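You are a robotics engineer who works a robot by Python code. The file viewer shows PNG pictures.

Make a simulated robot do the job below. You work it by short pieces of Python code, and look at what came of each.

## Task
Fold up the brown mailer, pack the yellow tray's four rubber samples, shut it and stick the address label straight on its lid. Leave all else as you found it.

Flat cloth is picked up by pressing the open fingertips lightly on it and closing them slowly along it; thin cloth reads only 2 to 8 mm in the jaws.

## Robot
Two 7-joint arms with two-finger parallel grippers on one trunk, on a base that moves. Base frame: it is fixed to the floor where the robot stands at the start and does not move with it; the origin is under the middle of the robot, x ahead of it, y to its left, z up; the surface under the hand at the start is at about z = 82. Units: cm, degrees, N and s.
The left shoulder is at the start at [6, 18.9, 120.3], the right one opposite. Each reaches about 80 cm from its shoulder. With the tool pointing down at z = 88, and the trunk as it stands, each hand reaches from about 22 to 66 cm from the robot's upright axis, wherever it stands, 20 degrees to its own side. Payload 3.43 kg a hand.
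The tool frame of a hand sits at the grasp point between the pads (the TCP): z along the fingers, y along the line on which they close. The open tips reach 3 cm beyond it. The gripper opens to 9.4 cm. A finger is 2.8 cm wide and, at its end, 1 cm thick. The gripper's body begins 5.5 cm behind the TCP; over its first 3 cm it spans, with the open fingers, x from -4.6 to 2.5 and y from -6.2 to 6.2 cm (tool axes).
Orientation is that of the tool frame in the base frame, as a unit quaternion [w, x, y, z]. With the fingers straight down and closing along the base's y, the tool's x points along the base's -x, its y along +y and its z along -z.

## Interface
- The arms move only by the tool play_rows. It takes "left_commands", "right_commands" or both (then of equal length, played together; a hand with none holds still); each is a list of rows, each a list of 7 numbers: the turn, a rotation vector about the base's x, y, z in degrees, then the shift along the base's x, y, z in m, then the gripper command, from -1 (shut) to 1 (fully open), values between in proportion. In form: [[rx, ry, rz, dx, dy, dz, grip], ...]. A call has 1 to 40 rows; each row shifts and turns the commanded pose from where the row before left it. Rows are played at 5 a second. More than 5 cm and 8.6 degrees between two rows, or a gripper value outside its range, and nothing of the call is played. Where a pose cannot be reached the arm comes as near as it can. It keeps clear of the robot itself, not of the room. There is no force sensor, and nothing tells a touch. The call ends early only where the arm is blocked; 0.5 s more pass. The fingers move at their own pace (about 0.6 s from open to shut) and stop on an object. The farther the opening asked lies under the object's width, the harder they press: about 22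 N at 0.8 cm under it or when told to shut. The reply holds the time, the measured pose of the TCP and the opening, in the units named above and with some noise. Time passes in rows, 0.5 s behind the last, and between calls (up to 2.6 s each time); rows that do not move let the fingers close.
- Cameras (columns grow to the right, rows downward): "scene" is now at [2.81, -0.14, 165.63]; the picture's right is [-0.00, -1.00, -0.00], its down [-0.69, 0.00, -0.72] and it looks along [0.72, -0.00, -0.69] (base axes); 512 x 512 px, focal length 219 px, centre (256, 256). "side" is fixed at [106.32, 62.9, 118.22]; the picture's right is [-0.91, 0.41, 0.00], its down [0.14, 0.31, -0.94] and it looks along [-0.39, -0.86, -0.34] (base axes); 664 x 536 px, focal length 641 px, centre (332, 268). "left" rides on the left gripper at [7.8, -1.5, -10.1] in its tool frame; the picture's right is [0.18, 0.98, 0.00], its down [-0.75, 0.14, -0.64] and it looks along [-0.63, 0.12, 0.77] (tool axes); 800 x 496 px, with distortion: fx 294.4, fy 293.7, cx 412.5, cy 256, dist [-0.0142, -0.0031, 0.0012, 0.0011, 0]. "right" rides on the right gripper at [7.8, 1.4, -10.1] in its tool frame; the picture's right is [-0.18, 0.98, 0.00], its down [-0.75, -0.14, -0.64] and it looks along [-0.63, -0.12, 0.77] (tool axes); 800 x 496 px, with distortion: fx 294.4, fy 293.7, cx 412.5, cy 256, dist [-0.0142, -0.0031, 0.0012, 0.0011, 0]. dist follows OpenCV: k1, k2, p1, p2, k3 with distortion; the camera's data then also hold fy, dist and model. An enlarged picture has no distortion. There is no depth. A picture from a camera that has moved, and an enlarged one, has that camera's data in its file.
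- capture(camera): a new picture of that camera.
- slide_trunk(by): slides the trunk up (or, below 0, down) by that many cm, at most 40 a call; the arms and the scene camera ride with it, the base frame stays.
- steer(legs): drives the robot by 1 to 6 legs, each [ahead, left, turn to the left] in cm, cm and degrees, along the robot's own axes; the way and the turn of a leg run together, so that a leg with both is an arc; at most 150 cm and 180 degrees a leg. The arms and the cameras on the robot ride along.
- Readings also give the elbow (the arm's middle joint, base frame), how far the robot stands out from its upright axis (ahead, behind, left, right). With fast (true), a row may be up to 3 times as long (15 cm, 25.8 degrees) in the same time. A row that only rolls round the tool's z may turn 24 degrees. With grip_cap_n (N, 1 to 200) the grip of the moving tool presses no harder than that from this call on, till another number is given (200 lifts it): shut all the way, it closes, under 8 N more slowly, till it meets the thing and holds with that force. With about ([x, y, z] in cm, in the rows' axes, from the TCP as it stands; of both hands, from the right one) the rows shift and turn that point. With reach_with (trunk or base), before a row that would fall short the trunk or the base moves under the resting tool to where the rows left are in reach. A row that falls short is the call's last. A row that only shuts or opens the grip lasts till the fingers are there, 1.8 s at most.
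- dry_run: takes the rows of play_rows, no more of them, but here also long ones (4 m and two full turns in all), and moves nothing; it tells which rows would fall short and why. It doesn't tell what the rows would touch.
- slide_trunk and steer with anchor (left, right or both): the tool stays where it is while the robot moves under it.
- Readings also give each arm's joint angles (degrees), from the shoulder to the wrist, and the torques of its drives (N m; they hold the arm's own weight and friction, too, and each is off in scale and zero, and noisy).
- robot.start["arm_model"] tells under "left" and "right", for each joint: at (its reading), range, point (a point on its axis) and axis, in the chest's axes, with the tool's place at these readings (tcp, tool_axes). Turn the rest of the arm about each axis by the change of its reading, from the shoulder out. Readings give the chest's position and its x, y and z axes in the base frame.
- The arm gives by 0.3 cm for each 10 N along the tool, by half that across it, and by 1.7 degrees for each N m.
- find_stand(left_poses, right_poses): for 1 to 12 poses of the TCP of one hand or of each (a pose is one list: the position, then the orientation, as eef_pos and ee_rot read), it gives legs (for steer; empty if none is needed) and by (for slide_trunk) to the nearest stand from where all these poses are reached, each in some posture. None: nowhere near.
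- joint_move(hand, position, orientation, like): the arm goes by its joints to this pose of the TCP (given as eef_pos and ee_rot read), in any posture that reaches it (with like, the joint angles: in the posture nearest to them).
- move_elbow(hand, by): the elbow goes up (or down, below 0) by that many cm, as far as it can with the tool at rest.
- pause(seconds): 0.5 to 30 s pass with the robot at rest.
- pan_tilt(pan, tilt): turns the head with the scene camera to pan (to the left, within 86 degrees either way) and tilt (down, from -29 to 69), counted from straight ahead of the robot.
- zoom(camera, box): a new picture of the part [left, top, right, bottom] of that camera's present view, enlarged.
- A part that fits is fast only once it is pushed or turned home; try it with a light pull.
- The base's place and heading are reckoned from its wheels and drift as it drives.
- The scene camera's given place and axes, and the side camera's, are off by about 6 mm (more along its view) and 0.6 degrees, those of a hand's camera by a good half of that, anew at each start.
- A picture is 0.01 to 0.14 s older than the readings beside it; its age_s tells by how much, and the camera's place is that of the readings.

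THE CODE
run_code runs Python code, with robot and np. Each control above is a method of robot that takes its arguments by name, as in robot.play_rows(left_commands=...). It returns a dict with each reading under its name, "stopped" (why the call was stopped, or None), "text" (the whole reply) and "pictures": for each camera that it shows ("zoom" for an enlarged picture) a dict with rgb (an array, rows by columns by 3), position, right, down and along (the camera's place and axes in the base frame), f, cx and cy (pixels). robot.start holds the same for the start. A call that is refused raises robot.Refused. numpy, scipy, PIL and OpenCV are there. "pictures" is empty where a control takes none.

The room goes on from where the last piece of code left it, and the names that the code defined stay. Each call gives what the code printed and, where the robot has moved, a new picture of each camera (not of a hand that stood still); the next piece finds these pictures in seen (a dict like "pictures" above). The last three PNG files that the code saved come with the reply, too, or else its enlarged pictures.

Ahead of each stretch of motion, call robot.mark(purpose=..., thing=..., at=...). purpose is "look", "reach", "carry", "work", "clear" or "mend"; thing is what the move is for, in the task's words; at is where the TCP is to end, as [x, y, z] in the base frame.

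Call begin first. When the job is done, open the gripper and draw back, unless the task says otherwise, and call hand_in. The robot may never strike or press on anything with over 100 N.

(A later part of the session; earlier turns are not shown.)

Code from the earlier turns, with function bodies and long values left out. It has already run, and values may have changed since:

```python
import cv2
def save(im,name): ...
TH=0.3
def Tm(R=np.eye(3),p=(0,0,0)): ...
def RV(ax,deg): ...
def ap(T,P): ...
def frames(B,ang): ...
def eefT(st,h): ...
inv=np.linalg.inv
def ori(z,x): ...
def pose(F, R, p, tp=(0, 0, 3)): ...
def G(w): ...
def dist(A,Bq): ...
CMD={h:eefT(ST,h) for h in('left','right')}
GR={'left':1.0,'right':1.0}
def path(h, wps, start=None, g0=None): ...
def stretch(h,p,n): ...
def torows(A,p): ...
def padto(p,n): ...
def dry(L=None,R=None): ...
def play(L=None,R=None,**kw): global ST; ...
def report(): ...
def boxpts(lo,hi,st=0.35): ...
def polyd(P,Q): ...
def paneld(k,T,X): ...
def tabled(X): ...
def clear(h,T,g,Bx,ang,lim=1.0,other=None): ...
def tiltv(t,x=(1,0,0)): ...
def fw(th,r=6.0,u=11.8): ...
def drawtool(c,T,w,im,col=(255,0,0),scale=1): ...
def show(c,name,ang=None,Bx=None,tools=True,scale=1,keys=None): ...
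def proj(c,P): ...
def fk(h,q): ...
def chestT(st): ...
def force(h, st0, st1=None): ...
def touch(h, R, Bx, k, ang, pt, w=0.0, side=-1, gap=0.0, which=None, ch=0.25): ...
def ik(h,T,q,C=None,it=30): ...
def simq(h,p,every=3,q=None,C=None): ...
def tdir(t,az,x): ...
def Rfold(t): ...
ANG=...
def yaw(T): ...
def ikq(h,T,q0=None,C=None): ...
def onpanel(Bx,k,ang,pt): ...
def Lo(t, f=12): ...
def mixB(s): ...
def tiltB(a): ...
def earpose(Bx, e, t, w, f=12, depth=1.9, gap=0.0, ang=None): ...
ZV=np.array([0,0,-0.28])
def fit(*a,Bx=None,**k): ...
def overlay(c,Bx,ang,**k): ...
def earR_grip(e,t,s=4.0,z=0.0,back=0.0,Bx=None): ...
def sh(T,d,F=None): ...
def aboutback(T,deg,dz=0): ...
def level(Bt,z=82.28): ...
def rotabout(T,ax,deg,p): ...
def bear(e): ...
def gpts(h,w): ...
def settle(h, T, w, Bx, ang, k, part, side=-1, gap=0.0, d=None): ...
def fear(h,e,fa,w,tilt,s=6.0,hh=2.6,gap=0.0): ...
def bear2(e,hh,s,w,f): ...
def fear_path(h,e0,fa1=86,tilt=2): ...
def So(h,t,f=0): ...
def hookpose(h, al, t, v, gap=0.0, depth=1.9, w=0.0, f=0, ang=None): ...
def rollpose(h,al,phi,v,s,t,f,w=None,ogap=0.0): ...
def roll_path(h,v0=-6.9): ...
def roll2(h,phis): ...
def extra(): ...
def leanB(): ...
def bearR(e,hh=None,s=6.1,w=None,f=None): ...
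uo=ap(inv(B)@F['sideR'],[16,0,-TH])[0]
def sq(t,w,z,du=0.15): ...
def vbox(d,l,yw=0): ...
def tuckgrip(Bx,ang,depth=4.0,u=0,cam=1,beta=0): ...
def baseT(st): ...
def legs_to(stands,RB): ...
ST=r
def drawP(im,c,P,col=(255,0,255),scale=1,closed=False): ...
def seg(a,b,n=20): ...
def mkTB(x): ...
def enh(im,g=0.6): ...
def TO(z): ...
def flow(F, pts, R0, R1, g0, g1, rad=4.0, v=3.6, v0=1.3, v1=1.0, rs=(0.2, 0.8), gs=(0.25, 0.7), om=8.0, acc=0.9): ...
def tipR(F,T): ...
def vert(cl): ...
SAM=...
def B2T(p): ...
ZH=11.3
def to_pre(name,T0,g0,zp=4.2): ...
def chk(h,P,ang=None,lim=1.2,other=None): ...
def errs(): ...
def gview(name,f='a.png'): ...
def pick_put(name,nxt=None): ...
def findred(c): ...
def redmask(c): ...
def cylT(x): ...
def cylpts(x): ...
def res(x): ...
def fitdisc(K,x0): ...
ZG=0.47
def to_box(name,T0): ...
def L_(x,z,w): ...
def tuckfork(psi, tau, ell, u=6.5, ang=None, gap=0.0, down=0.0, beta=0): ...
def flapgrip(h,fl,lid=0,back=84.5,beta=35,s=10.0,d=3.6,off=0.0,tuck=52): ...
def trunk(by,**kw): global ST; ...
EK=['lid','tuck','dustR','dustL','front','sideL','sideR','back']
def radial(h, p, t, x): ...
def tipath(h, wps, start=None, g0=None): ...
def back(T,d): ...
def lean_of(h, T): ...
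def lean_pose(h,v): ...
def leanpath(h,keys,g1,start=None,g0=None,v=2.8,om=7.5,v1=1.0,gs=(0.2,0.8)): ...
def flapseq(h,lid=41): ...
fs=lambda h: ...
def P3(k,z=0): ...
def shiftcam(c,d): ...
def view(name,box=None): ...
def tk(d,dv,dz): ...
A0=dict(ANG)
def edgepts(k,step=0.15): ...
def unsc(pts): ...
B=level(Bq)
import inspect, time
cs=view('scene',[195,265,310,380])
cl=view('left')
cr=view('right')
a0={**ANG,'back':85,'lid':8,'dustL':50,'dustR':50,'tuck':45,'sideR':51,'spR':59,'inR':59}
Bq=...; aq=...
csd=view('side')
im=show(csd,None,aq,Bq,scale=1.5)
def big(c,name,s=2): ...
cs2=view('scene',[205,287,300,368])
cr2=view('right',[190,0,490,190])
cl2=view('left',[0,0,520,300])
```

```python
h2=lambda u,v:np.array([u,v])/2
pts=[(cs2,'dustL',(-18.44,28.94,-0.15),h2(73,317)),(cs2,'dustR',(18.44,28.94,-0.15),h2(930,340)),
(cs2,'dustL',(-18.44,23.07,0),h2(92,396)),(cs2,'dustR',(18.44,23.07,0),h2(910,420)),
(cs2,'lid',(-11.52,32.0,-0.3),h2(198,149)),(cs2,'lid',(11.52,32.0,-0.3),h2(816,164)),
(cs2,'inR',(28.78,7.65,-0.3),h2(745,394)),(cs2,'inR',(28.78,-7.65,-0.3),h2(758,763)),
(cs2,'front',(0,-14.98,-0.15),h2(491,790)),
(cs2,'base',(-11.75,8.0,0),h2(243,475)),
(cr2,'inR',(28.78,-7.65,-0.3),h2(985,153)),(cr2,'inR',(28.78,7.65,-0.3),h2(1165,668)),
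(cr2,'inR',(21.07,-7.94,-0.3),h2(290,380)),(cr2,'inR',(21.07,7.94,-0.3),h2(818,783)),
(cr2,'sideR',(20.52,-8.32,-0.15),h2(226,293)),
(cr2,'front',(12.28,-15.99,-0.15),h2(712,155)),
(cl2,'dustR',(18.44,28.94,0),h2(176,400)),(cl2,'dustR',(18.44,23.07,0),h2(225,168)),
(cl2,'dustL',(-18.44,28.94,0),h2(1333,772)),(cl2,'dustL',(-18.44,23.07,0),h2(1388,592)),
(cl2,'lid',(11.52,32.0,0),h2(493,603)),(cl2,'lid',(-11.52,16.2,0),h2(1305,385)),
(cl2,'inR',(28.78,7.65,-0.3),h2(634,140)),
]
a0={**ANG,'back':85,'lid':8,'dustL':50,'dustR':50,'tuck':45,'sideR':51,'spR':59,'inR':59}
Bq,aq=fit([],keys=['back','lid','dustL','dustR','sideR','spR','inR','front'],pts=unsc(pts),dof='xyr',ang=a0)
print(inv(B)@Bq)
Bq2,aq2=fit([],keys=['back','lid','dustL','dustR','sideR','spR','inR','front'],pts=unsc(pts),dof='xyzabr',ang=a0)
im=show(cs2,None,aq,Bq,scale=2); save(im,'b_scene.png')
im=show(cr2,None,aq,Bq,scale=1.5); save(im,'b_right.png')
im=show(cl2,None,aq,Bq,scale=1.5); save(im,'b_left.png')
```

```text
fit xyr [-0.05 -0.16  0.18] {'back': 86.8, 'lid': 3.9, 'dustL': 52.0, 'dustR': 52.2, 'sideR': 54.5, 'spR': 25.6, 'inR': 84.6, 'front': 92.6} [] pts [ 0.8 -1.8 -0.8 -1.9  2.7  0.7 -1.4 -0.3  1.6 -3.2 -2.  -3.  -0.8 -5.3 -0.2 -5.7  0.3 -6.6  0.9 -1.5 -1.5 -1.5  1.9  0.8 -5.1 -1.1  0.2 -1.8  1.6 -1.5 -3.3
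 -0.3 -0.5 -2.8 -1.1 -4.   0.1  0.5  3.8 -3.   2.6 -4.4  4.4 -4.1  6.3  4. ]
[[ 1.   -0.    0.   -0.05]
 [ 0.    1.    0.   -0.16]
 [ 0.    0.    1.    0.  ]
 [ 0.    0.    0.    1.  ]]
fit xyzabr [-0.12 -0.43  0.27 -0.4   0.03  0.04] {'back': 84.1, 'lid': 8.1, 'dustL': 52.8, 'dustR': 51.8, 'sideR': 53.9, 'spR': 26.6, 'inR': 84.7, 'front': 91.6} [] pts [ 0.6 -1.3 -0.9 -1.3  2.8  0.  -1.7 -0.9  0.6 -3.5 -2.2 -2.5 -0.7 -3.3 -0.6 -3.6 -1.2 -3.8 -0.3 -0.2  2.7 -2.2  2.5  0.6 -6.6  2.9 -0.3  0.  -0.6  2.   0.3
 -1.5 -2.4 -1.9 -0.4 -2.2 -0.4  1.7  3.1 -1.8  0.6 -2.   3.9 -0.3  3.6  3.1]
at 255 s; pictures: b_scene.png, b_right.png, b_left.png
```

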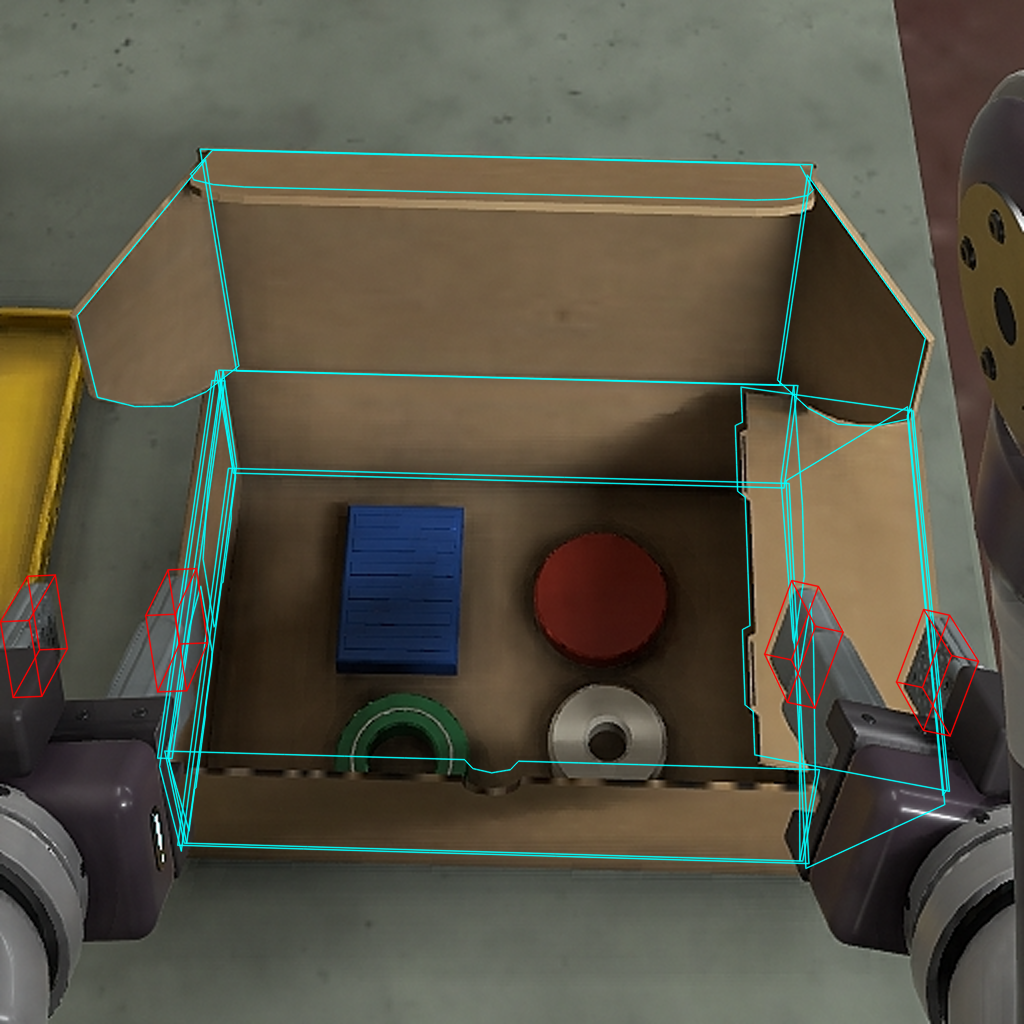

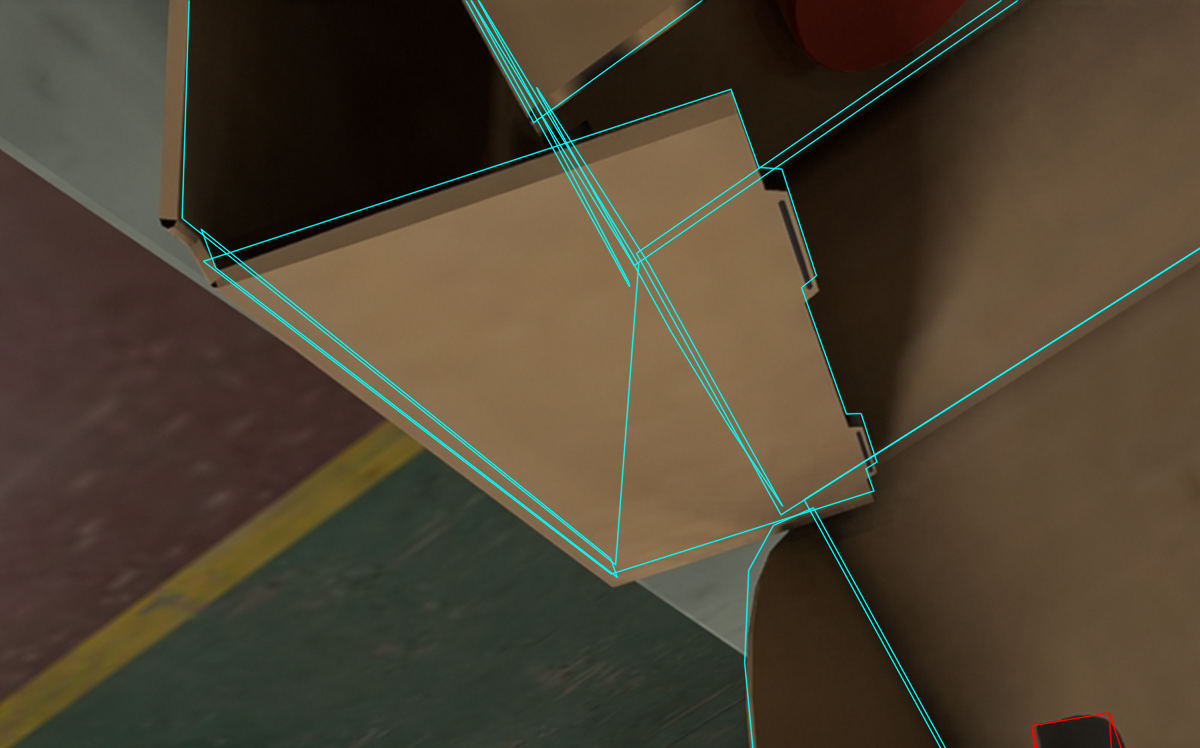

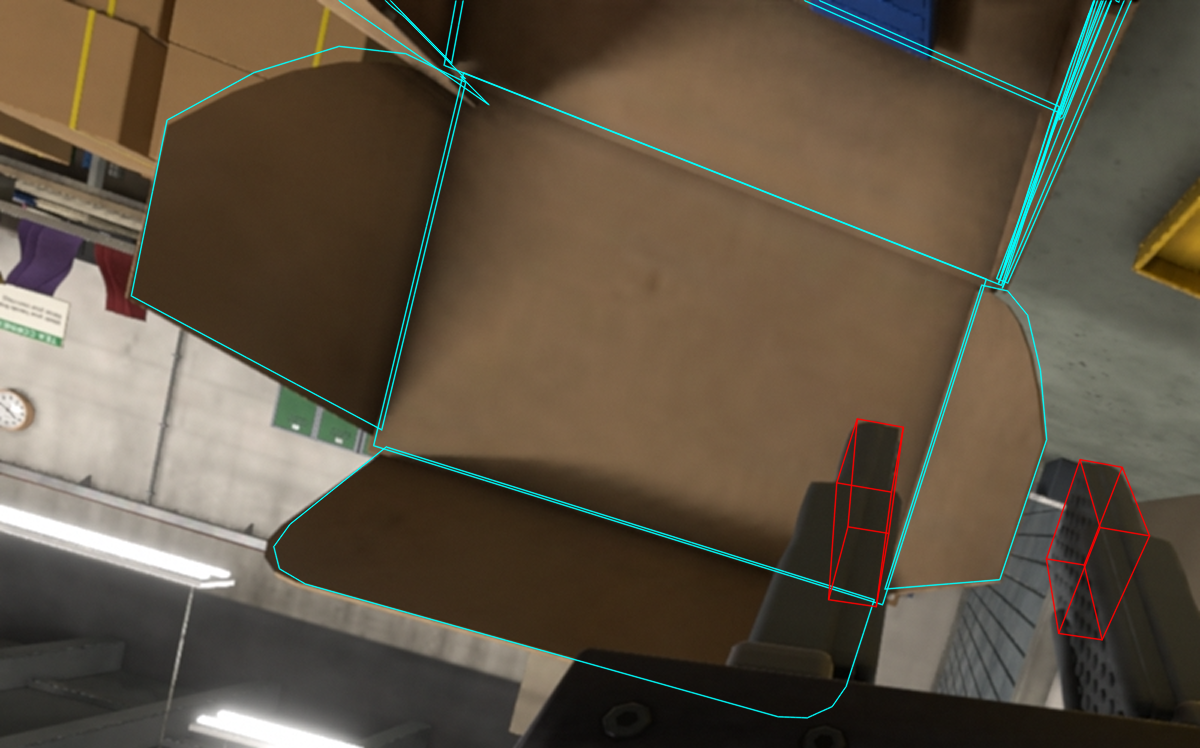

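```python
B=B@Tm(np.eye(3),(-0.1,-0.4,0)); ANG.update({k:float(aq2[k]) for k in ['back','lid','dustL','dustR','sideR','spR','inR']}); ANG['front']=88.5; ANG['tuck']=48
print(ANG)
c1=view('right',[200,20,330,100]); big(c1,'d_right.png')
c2=view('left',[400,0,520,130]); big(c2,'d_left.png')
c3=view('scene',[215,315,245,355]); big(c3,'d_scene.png')
for h in('left','right'):
    print(h,[j['range'] for j in robot.start['arm_model'][h]['joints']] if 'joints' in robot.start['arm_model'][h] else robot.start['arm_model'][h])
report(); errs(); print(ST['text'])
```

```text
{'front': 88.5, 'efL': 90, 'efR': 87, 'back': 84.05983725920495, 'lid': 8.082843263567774, 'tuck': 48, 'ebL': 90.5, 'ebR': 89, 'sideL': 90, 'spL': 90, 'inL': 90, 'sideR': 53.91526133729148, 'spR': 26.59809653531888, 'inR': 84.6933822965295, 'dustL': 52.78304810400281, 'dustR': 51.839065893246755}
left {'at': [-3.18, 23.0, 22.55, 101.65, 0.0, 32.79, 3.18], 'range': [[-129.0, 129.0], [-18.0, 155.0], [-26.0, 95.0], [2.0, 147.0], [-164.0, 164.0], [-115.0, 55.0], [-172.0, 172.0]], 'point': [[5.89, 18.95, -9.97], [5.88, 18.96, 0.03], [12.06, 18.63, 14.65], [25.8, 17.87, 23.31], [33.39, 17.44, 17.92], [43.36, 16.88, 2.47], [43.36, 16.87, -4.53]], 'axis': [[-0.001, 0.0006, 1.0], [0.0555, 0.9985, -0.0006], [0.0555, 0.9985, -0.0006], [0.0555, 0.9985, -0.0006], [-0.5416, 0.0306, 0.8401], [0.0556, 0.9985, -0.0006], [-0.001, 0.0006, 1.0]], 'slides': [False, False, False, False, False, False, False], 'tcp': [43.38, 16.87, -18.03], 'tool_axes': [[-1.0, 0.0, -0.001], [0.0, 1.0, -0.0006], [0.001, -0.0006, -1.0]]}
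right {'at': [60.15, 2.35, 24.22, 126.49, -0.01, 26.92, -60.14], 'range': [[-129.0, 129.0], [-18.0, 155.0], [-26.0, 95.0], [2.0, 147.0], [-164.0, 164.0], [-115.0, 55.0], [-172.0, 172.0]], 'point': [[5.89, -18.81, -9.94], [5.88, -18.81, 0.06], [6.19, -19.36, 15.92], [11.26, -28.2, 28.58], [14.75, -34.29, 22.44], [18.92, -41.52, 6.05], [18.92, -41.53, -0.95]], 'axis': [[0.001, -0.0006, -1.0], [0.8673, 0.4978, 0.0005], [0.8673, 0.4978, 0.0005], [0.8673, 0.4978, 0.0005], [0.2264, -0.3935, -0.891], [0.8672, 0.4979, 0.0004], [0.001, -0.0009, -1.0]], 'slides': [False, False, False, False, False, False, False], 'tcp': [18.94, -41.54, -14.45], 'tool_axes': [[-1.0, -0.0001, -0.001], [-0.0001, 1.0, -0.0009], [0.001, -0.0009, -1.0]]}
left tip(box) [-12.73  -7.15  18.2 ] err [-0.07  0.16  0.22] 0.4 deg w 4.01 q [-9.0, 29.6, 77.3, 94.0, 0.7, -78.7, 11.0] tau [0.57, -7.66, -6.23, 0.0, 0.41, -1.06, 0.02]
right tip(box) [12.72 -7.26 18.27] err [ 0.37 -0.21  0.28] 0.3 deg w 3.99 q [-12.0, 36.5, 69.1, 101.1, 0.7, -84.5, 25.1] tau [-0.16, -8.93, -4.63, 0.31, 0.01, -1.13, 0.11]
t 254.9 chest [128.45, 49.42, 133.62]
left err(box) [ 0.17 -0.04  0.22] rot(box) [-0.36  0.15 -0.11]
right err(box) [-0.39 -0.15  0.28] rot(box) [-0.28 -0.09 -0.15]
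clock: 254.9
left_eef_pos: [108.81, 13.4, 102.09]
left_ee_rot: [0.093, 0.813, 0.327, -0.473]
left_gripper_width: 4.01
left_joint angles: [-9.0, 29.6, 77.3, 94.0, 0.7, -78.7, 11.0]
left_joint torques: [0.57, -7.66, -6.23, 0.0, 0.41, -1.06, 0.02]
left_elbow: [118.24, 19.42, 139.36]
right_eef_pos: [92.33, 33.9, 102.15]
right_ee_rot: [0.301, 0.85, 0.21, -0.377]
right_gripper_width: 3.99
right_joint angles: [-12.0, 36.5, 69.1, 101.1, 0.7, -84.5, 25.1]
right_joint torques: [-0.16, -8.93, -4.63, 0.31, 0.01, -1.13, 0.11]
right_elbow: [97.42, 40.73, 138.96]
left joints allow a turn about the tool's z of: [180.0, -160.0]
right joints allow a turn about the tool's z of: [140.0, -190.0]
trunk travel left (down, up): [-91.1, 7.9]
robot x, y, heading: [128.77, 49.63, -138.5]
stands out: [42.1, 25.6, 26.4, 26.6]
chest position: [128.45, 49.42, 133.62]
chest axes: [[-0.7507, -0.6607, -0.0013], [0.6607, -0.7507, -0.0001], [-0.0009, -0.0009, 1.0]]
head pan, tilt: [-0.2, 43.7]
at 255 s; pictures: d_right.png, d_left.png, d_scene.png
```

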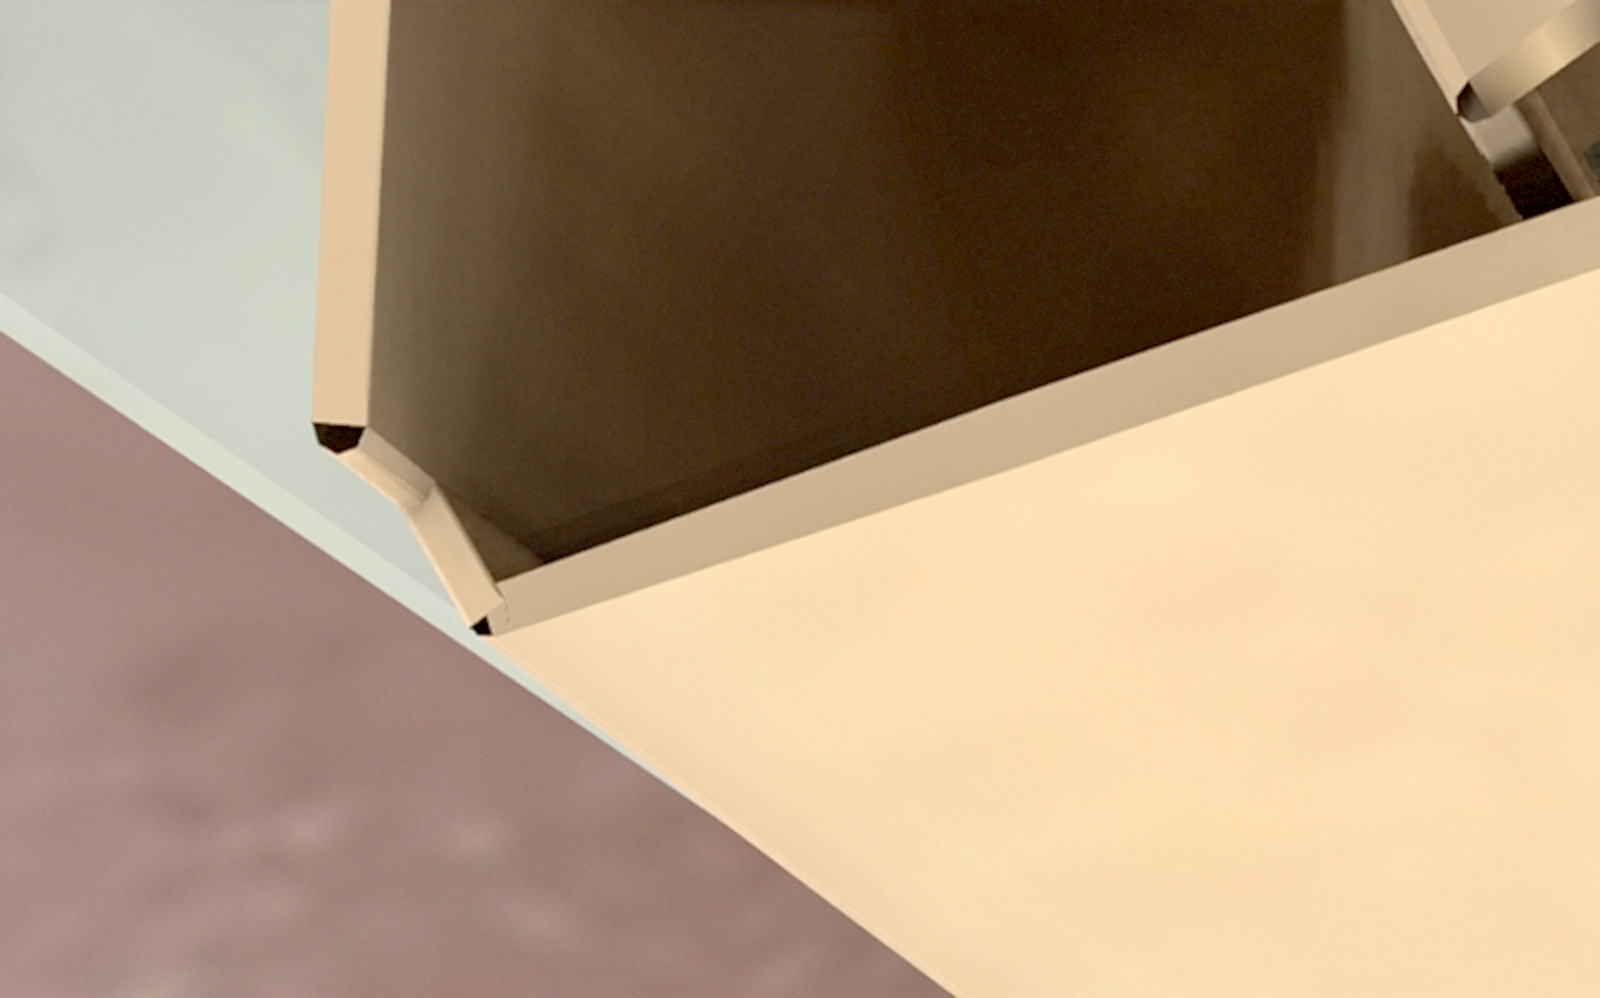

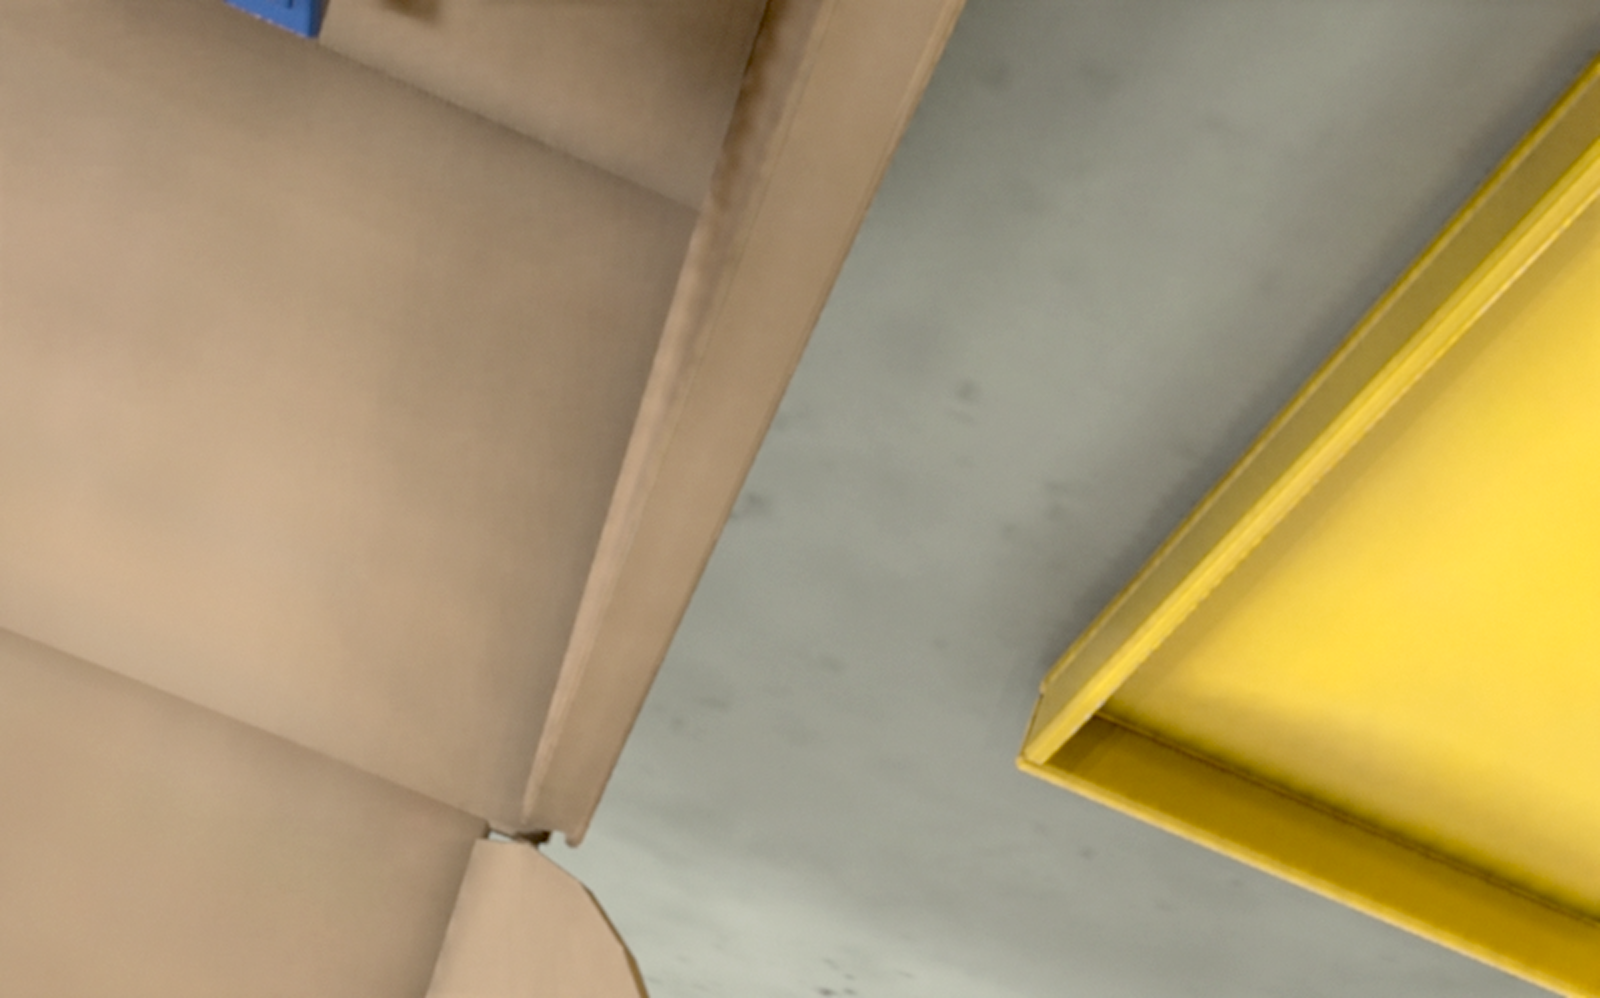

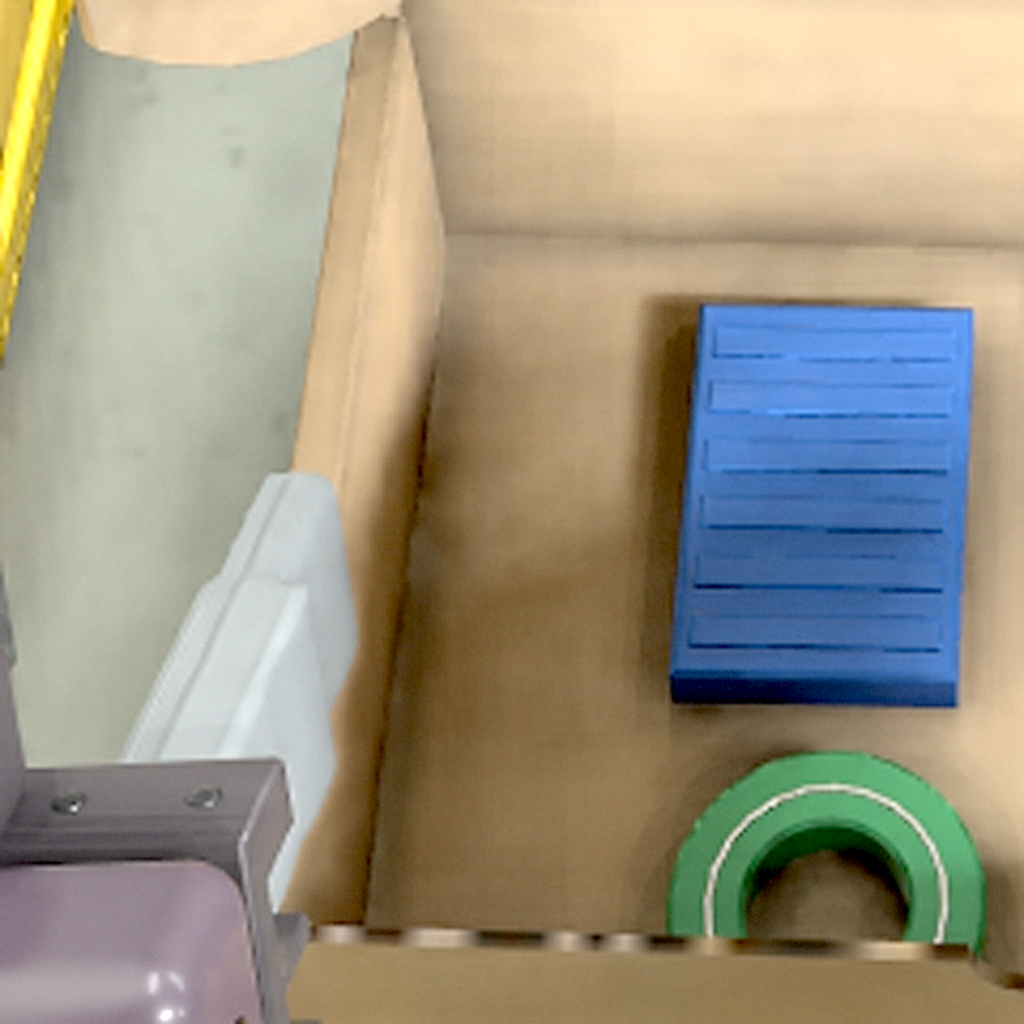

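```python
def onplane(c,uv,F,ax,val):
    d=np.array(c['along'])+np.array(c['right'])*(uv[0]-c['cx'])/c['f']+np.array(c['down'])*(uv[1]-c['cy'])/c['f']
    o=ap(inv(F),c['position']); d=F[:3,:3].T@d; return o+d*(val-o[ax])/d[ax]
pp=lambda u,v,vv:onplane(c1,np.array([u,v])/2,B,1,vv)
S0,S1=pp(360,0,-8.32),pp(340,425,-8.32); P0,P1=pp(422,497,-7.94),pp(490,613,-7.94); I0,I1=pp(505,605,-7.94),pp(1600,235,-7.75)
an=lambda a,b:np.degrees(np.arctan2(b[2]-a[2],b[0]-a[0]))
print(S1,P0,P1,I0,I1); print('angles',an(S0,S1),an(P0,P1),an(I0,I1),'spine len',np.linalg.norm(P1-P0))
print('thick side',np.linalg.norm(pp(313,423,-8.32)-pp(367,426,-8.32)),'spine',np.linalg.norm(pp(408,508,-7.94)-pp(437,485,-7.94)),'inner',np.linalg.norm(pp(500,580,-7.94)-pp(515,630,-7.94)))
print(A0); print(uo)
```

```text
[17.18 -8.32  6.36] [17.16 -7.94  6.48] [17.15 -7.94  7.06] [17.07 -7.94  7.07] [12.09 -7.75  8.37]
angles 53.48978776552781 90.91678214027262 165.33796320781465 spine len 0.5773359347075181
thick side 0.25153420223736006 spine 0.16835284744409296 inner 0.2189334317495355
{'front': 88.5, 'efL': 90, 'efR': 87, 'back': 84.2, 'lid': 0.9, 'tuck': 44.5, 'ebL': 90.5, 'ebR': 89, 'sideL': 90, 'spL': 90, 'inL': 90, 'sideR': 90, 'spR': 90, 'inR': 90}
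12.64820000000001
at 255 s; pictures: none, as the robot has not moved
```

```python
ANG.update(sideR=53.5,spR=37.4,inR=74.4)
c4=view('scene',[247,322,283,362]); big(c4,'d_scene.png')
c5=view('right',[340,0,470,60]); big(c5,'d_right.png')
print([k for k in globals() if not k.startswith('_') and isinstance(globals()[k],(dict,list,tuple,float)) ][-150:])
cg=view('right'); 
for uv in[(240,311),(400,303),(560,295),(620,370)]: print(uv)
```

```text
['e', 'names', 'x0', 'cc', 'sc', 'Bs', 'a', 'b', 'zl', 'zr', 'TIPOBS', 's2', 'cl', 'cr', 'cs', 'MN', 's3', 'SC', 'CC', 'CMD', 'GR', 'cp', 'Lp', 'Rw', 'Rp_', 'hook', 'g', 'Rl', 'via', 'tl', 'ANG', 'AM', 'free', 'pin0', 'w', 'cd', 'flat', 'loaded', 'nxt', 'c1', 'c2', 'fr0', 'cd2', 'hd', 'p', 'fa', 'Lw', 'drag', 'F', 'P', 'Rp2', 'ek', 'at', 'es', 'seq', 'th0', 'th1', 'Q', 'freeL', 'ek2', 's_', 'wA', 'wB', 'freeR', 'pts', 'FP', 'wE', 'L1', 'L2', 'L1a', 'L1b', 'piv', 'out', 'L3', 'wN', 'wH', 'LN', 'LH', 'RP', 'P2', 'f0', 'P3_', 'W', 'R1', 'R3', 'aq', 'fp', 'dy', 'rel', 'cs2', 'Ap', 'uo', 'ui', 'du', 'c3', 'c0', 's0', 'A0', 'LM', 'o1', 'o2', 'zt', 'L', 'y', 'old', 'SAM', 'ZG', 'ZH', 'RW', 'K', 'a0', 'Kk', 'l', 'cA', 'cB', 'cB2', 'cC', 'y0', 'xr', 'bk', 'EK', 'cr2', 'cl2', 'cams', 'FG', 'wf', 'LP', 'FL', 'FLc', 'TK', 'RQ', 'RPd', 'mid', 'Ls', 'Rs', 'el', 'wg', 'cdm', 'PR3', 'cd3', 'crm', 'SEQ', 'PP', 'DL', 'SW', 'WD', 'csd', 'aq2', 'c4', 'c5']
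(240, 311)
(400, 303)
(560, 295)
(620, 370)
at 255 s; pictures: d_scene.png, d_right.png
```

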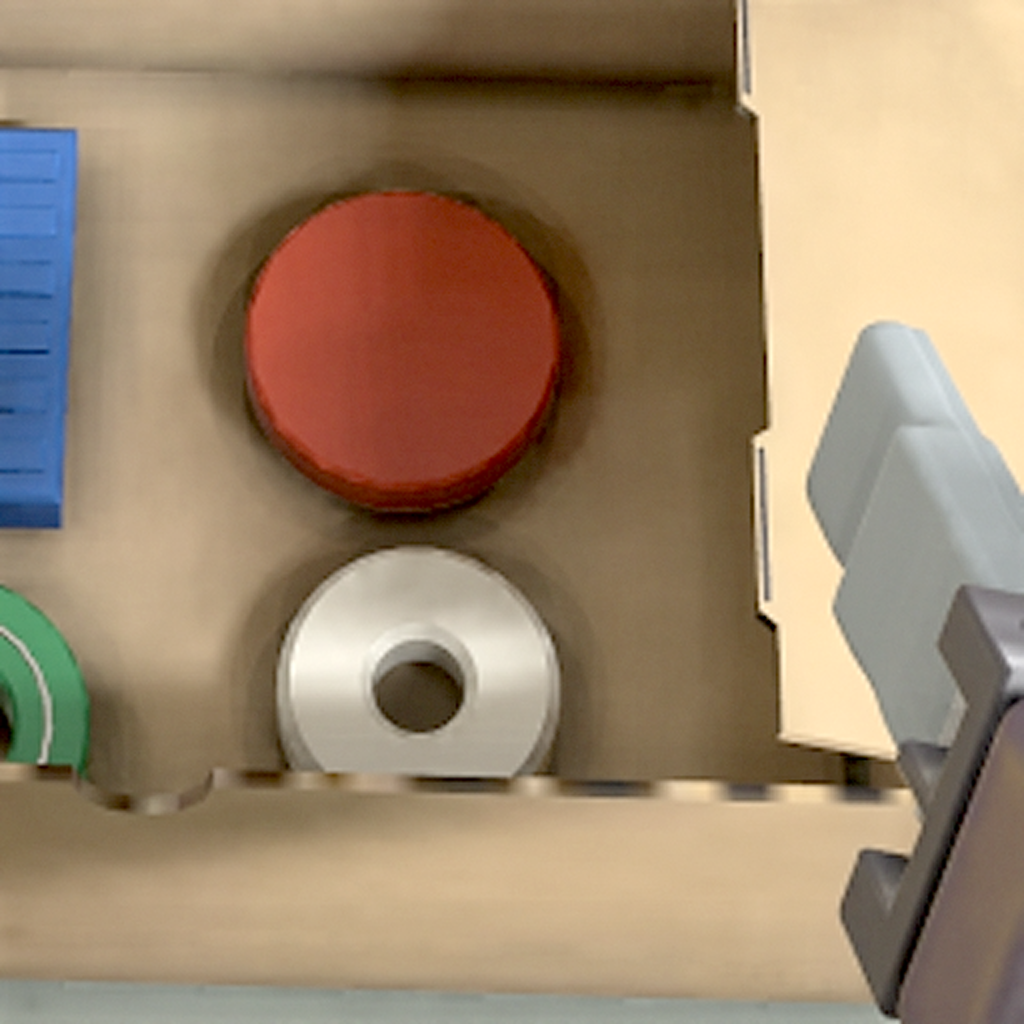

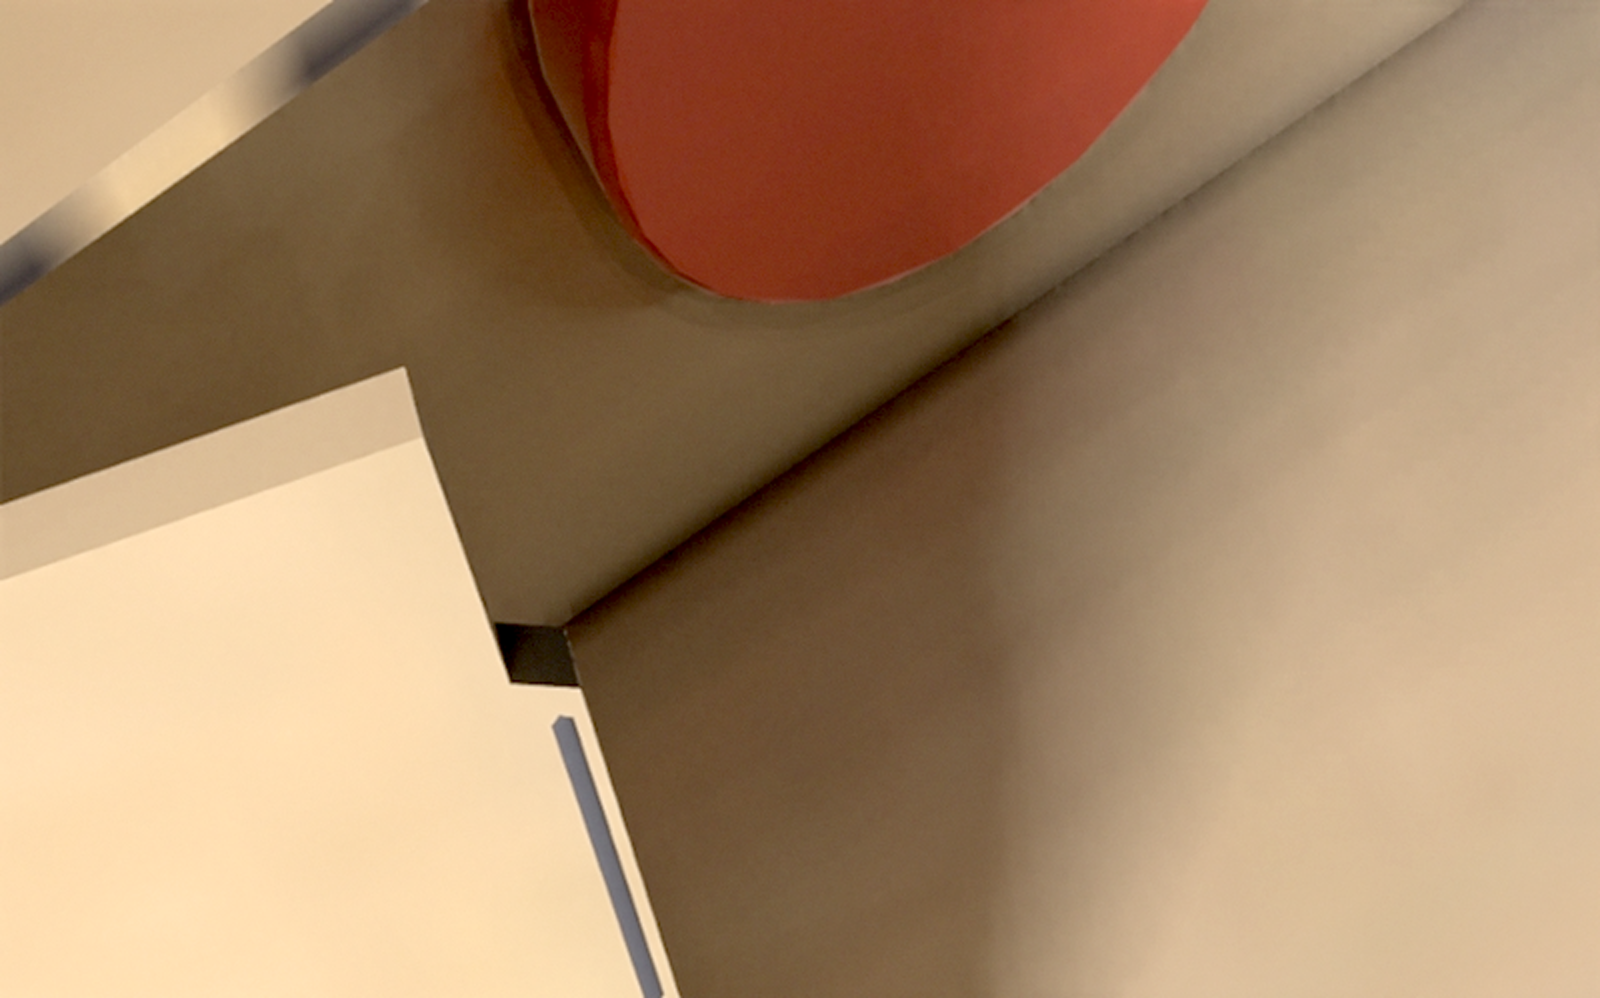

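```python
print(SAM, ZG, ZH)
Bc=Tm(np.eye(3),ZV)@B
def circ(c,uvs,z,F):
    X=np.array([onplane(c,np.array(p)/2,F,2,z)[:2] for p in uvs]); A=np.c_[2*X,np.ones(len(X))]; s=np.linalg.lstsq(A,(X**2).sum(1),rcond=None)[0]; return s[:2],np.sqrt(s[2]+s[0]**2+s[1]**2)
for z in(1.0,1.5,2.0):
  for F,n in((Bc,'Bc'),(B,'B')):
    print(z,n,'red',circ(c4,[(400,191),(559,340),(248,340),(400,490),(515,235),(290,236)],z,F),'redR',circ(c5,[(612,0),(612,130),(680,270),(790,300),(950,252),(1080,160),(1210,0)],z,F),'white',circ(c4,[(418,547),(560,690),(278,690),(520,590),(318,590)],z,F))
# bottom of red disc
print('red bottom front',onplane(c4,np.array([400,513])/2,Bc,2,0),onplane(c4,np.array([400,513])/2,B,2,0))
print('back crease',onplane(c4,np.array([400,78])/2,Bc,2,0),onplane(c4,np.array([400,78])/2,B,2,0),onplane(c5,np.array([1000,330])/2,Bc,2,0),onplane(c5,np.array([1000,330])/2,B,2,0))
print('front foot',onplane(c4,np.array([400,990])/2,Bc,2,-0.3),onplane(c4,np.array([400,990])/2,B,2,-0.3))
```

```text
{'green ring': {'p': (-33.45, 46.0), 'cl': 135, 'w': 5.3, 'o': 7.0, 'put': (-4.2, -3.3)}, 'red disc': {'p': (-26.6, 58.65), 'cl': 45, 'w': 5.6, 'o': 7.2, 'put': (4.2, 2.6)}, 'blue block': {'p': (-25.25, 51.05), 'cl': 96.7, 'w': 5.0, 'o': 7.2, 'put': (-4.2, 3.15)}, 'white washer': {'p': (-34.94706714271207, 57.22697463170899), 'cl': 90, 'w': 4.8, 'o': 6.6, 'put': (4.3, -2.8)}} 0.47 11.3
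1.0 Bc red (array([4.22, 2.5 ]), np.float64(2.7933445885123533)) redR (array([3.92, 3.3 ]), np.float64(2.7933146262402584)) white (array([ 4.57, -3.72]), np.float64(2.4060026014536278))
1.0 B red (array([4.22, 2.36]), np.float64(2.785155751799414)) redR (array([4.04, 2.91]), np.float64(2.7518050801771126)) white (array([ 4.56, -3.84]), np.float64(2.3989492781668265))
1.5 Bc red (array([4.21, 2.25]), np.float64(2.7787216658106715)) redR (array([4.13, 2.61]), np.float64(2.7191904368417914)) white (array([ 4.56, -3.94]), np.float64(2.3934073812986183))
1.5 B red (array([4.21, 2.11]), np.float64(2.7705328290977254)) redR (array([4.24, 2.22]), np.float64(2.6776808907786456)) white (array([ 4.55, -4.05]), np.float64(2.386354058011819))
2.0 Bc red (array([4.2 , 2.01]), np.float64(2.764098743108987)) redR (array([4.34, 1.91]), np.float64(2.645066247443315)) white (array([ 4.55, -4.15]), np.float64(2.3808121611436195))
2.0 B red (array([4.2 , 1.87]), np.float64(2.7559099063960355)) redR (array([4.45, 1.52]), np.float64(2.603556701380167)) white (array([ 4.54, -4.27]), np.float64(2.373758837856807))
red bottom front [ 4.21 -0.26  0.  ] [ 4.2  -0.39  0.  ]
back crease [4.1  8.06 0.  ] [4.1  7.91 0.  ] [3.63 8.75 0.  ] [3.74 8.3  0.  ]
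front foot [ 4.32 -8.25 -0.3 ] [ 4.31 -8.35 -0.3 ]
at 255 s; pictures: none, as the robot has not moved
```

```python
def spl(phi): 
    sp=(phi-np.interp(phi,[112,140,180],[37,34,28]))/2; return sp,phi-sp
def angR(al,phi):
    sp,inn=spl(phi); return {**ANG,'sideR':al,'spR':sp,'inR':inn}
E_={k:edgepts(k,0.08) for k in('dustR','ebR','efR','inR','spR','sideR')}
def gap(a,k1,k2):
    F=frames(np.eye(4),a); return min(paneld(k2,F[k2],ap(F[k1],E_[k1])).min(),paneld(k1,F[k1],ap(F[k2],E_[k2])).min())
for al in(53.5,60,66,72,78,83,87,90):
    print(al,' '.join('%d:%.2f/%.2f'%(phi,min(gap(angR(al,phi),'dustR',k) for k in('inR','spR')),min(gap(angR(al,phi),e,k) for e in('ebR','efR') for k in('inR','spR'))) for phi in(104,112,118,124,130,140,150)))
for h in('left','right'): print(h,tipR(B,eefT(ST,h)))
# palm edge from the hand camera
T=eefT(ST,'right'); cg=view('right')
for uv in[(372,493),(600,461),(885,433)]:
    c=dict(cg); u=np.array(uv)/1.5
    print(uv,onplane(dict(c,f=294.2),u,T,0,2.5))
```

```text
53.5 104:-0.15/0.94 112:-0.02/0.26 118:0.48/-0.15 124:1.01/-0.15 130:1.53/-0.15 140:2.32/-0.15 150:2.96/-0.14
60 104:-0.15/0.65 112:0.15/0.09 118:0.59/-0.15 124:1.03/-0.15 130:1.45/-0.15 140:2.03/-0.14 150:2.50/-0.15
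66 104:-0.14/0.47 112:0.25/0.02 118:0.61/-0.15 124:0.94/-0.15 130:1.24/-0.15 140:1.65/-0.15 150:1.99/-0.15
72 104:-0.09/0.37 112:0.26/0.02 118:0.51/-0.15 124:0.74/-0.15 130:0.92/-0.15 140:1.19/-0.15 150:1.40/-0.15
78 104:-0.06/0.35 112:0.16/0.09 118:0.31/-0.11 124:0.42/-0.15 130:0.52/-0.15 140:0.65/-0.14 150:0.74/-0.15
83 104:-0.10/0.38 112:0.00/0.21 118:0.05/0.09 124:0.09/-0.03 130:0.12/-0.15 140:0.15/-0.15 150:0.16/-0.15
87 104:-0.15/0.30 112:-0.14/0.30 118:-0.13/0.28 124:-0.12/0.21 130:-0.10/0.14 140:-0.07/0.03 150:-0.02/-0.07
90 104:-0.14/0.14 112:-0.14/0.14 118:-0.11/0.13 124:-0.09/0.12 130:-0.08/0.12 140:-0.06/0.11 150:-0.04/0.10
left (array([-12.73,  -7.15,  18.2 ]), array([[ 0.13, -0.99,  0.09],
       [-0.54,  0.  ,  0.84],
       [-0.83, -0.16, -0.54]]))
right (array([12.72, -7.26, 18.27]), array([[-0.29, -0.94, -0.2 ],
       [-0.57,  0.  ,  0.82],
       [-0.77,  0.35, -0.53]]))
(372, 493) [ 2.5  -4.28 -5.53]
(600, 461) [ 2.5  -0.05 -5.42]
(885, 433) [ 2.5   4.54 -5.54]
at 255 s; pictures: none, as the robot has not moved
```

```python
def Rf(h,t,f): return RV((0,1,0),t if h=='right' else -t)@RV((1,0,0),f)@ori((0,0,-1),(0,-1,0))
def fork(al,phi,s,t,f=30,v=-0.5,ogap=0.0,w=None):
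    h='right'; a=angR(al,phi); R=Rf(h,t,f); ww=5.0 if w is None else w
    for _ in range(1 if w is not None else 6):
        T=touch(h,R,B,'inR',a,(21.07+s,v),w=ww,which=1); T=settle(h,T,ww,B,a,'inR','f+')
        if w is None:
            X=ap(T,gpts(h,ww)['f-']); F=frames(B,a); d=min(paneld(k,F[k],X).min() for k in('sideR','spR'))
            Q=ap(inv(F['sideR']),X); m=Q[:,0]<20.65
            d=(-TH-Q[m,2]).min() if m.any() else d
            ww-=d-ogap
    return T,ww,a
print(Rf('right',0,30))
KF=[(53.5,111,5.3,48),(66,111,5.3,34),(78,113,5.4,21),(84,120,5.6,12),(88,130,5.9,5),(90,142,6.1,1),(90,153,6.2,0),(90,163,6.2,0)]
FK_=[]
for al,phi,s,t in KF:
    T,w,a=fork(al,phi,s,t); FK_.append((T,w,a)); print(al,phi,'w %.2f'%w,ap(inv(B)@T,[0,0,3]),clear('right',T,G(w),B,a,1.3))
def wallpose(h,t,z,v=0.7,f=30,du=0.0):
    # jaws astride the closed double wall; z: height of the palm's edge over the wall
    sg=-1 if h=='left' else 1; R=Rf(h,t,f); T=pose(B,R,(sg*(12.225+du),v,2.3))
    e=ap(inv(B)@T,[2.5,0,-5.5]); m=ap(inv(B)@T,[1.0,0,-1.0])
    return sh(T,(sg*(12.225+du)-m[0],0,z-e[2]))
aC={**ANG,'sideR':90,'spR':90,'inR':90}
for h in('left','right'):
    T=wallpose(h,0,8.55); print(h,ap(inv(B)@T,[0,0,3]),clear(h,T,G(1.35),B,aC,2.0))
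```

```text
[[ 0.   -1.    0.  ]
 [-0.87  0.    0.5 ]
 [-0.5   0.   -0.87]]
53.5 111 w 5.73 [14.5   0.62  6.79] ['f+/inR 0.00', 'f-/sideR -0.00', 'f-/spR 0.35', 'f-/inR 0.78']
66 111 w 5.69 [12.97  0.62  7.14] ['f+/inR 0.00', 'f-/sideR -0.00', 'f-/spR 0.26', 'f-/inR 0.68']
78 113 w 5.72 [11.38  0.62  6.91] ['f+/inR 0.00', 'f-/efR 0.97', 'f-/sideR -0.00', 'f-/spR 0.24', 'f-/inR 0.66']
84 120 w 5.62 [10.58  0.62  6.16] ['f+/inR 0.00', 'f-/efR 0.35', 'f-/ebR 0.79', 'f-/sideR -0.00', 'f-/spR 0.16', 'f-/inR 0.57']
88 130 w 5.44 [10.25  0.61  5.07] ['f+/inR -0.00', 'f-/efR 0.07', 'f-/ebR 0.41', 'f-/sideR 0.00', 'f-/spR 0.15', 'f-/inR 0.56']
90 142 w 4.80 [10.43  0.6   3.92] ['f+/inR -0.00', 'f-/efR -0.14', 'f-/ebR 0.27', 'f-/sideR -0.00', 'f-/spR 0.11', 'f-/inR 0.53']
90 153 w 3.92 [10.89  0.56  3.09] ['f+/inR -0.00', 'f-/efR -0.14', 'f-/ebR 0.25', 'f-/sideR -0.00', 'f-/spR 0.08', 'f-/inR 0.49', 'body/spR 0.93', 'body/inR 1.02']
90 163 w 2.93 [11.38  0.43  2.5 ] ['f+/inR -0.00', 'f-/efR -0.13', 'f-/ebR 0.29', 'f-/sideR -0.00', 'f-/spR 0.09', 'f-/inR 0.51', 'body/efR 1.21', 'body/sideR 0.73', 'body/spR 0.38', 'body/inR 0.52']
left [-12.23   0.7    2.44] ['f+/base 1.78', 'f+/efL 0.27', 'f+/ebL 0.34', 'f+/sideL 0.05', 'f+/spL 0.20', 'f+/inL 0.60', 'f-/base 1.74', 'f-/efL 0.38', 'f-/ebL 0.31', 'f-/sideL 0.60', 'f-/spL 0.20', 'f-/inL 0.05', 'body/efL 1.16', 'body/sideL 0.67', 'body/spL 0.52', 'body/inL 0.67']
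right [12.23  0.7   2.44] ['f+/base 1.74', 'f+/efR 0.62', 'f+/ebR 0.51', 'f+/sideR 0.60', 'f+/spR 0.20', 'f+/inR 0.05', 'f-/base 1.78', 'f-/efR -0.09', 'f-/ebR 0.14', 'f-/sideR 0.05', 'f-/spR 0.20', 'f-/inR 0.60', 'body/efR 1.16', 'body/sideR 0.67', 'body/spR 0.52', 'body/inR 0.67']
at 255 s; pictures: none, as the robot has not moved
```

```python
for h in('left','right'): CMD[h]=eefT(ST,h)
TL=wallpose('left',0,8.65); pL,RL=tipR(B,TL); p0,R0=tipR(B,CMD['left'])
LP=flow(B,[p0,pL-RL[:,2]*7.5,pL],R0,RL,GR['left'],G(3.6),rad=4,v=2.6,rs=(0.0,0.7))
T0,w0,_=FK_[0]; TR=sh(T0,(0.55,0,0.5)); pR,RR=tipR(B,TR); p0,R0=tipR(B,CMD['right'])
RPp=flow(B,[p0,pR-RR[:,2]*5+[0,0,1],pR],R0,RR,GR['right'],G(w0+1.2),rad=4,v=2.6,rs=(0.0,0.8),gs=(0.1,0.6))
print(len(LP),len(RPp)); chk('left',LP,lim=0.8); chk('right',RPp,lim=1.0)
simq('left',LP); q=simq('right',RPp); simq('right',[(T,0) for T,w,a in FK_],1,q=q)
dry(L=LP,R=RPp)
n=max(len(LP),len(RPp)); print(robot.dry_run(left_commands=torows(CMD['left'],padto(LP,n)),right_commands=torows(CMD['right'],padto(RPp,n)))['text'])
```

```text
9 8
  8 [-12.22   0.7    2.54] ['body/sideL 0.77', 'body/spL 0.62', 'body/inL 0.77']
  5 [16.49 -0.57  9.13] ['f-/sideR 0.91', 'f-/spR 0.90']
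  6 [15.68  0.13  8.05] ['f-/sideR 0.78']
  7 [15.05  0.62  7.29] ['f-/sideR 0.73', 'f-/spR 0.95']
0 [ -9.  31.  75.  93.   1. -73.  10.] 
3 [-10.  40.  64.  84.   4. -47.   6.] 
6 [-10.  54.  54.  71.   8. -30.  -0.] 
8 [-10.  61.  52.  65.   8. -28.  -1.] 
0 [ -4.  38.  67.  99. -10. -81.  24.] 
3 [ 21.  52.  53.  87. -52. -60.  41.] 
6 [ 20.  68.  41.  73. -69. -56.  63.] 
7 [ 19.  70.  41.  71. -68. -55.  64.] 
0 [ 18.  71.  41.  71. -66. -55.  63.] 
1 [  8.  60.  47.  75. -48. -46.  50.] 
2 [ -3.  54.  53.  75. -26. -37.  37.] 
3 [-10.  52.  55.  72.  -8. -32.  23.] 
4 [-15.  54.  54.  69.   9. -29.   9.] 
5 [-17.  58.  53.  68.  19. -28.   1.] 
6 [-17.  60.  52.  67.  20. -28.  -1.] 
7 [-16.  61.  52.  66.  19. -29.  -1.] 
left 9 rows: every row is in reach
right 8 rows: every row is in reach
every row is in reach
at 255 s; pictures: scene, side
```

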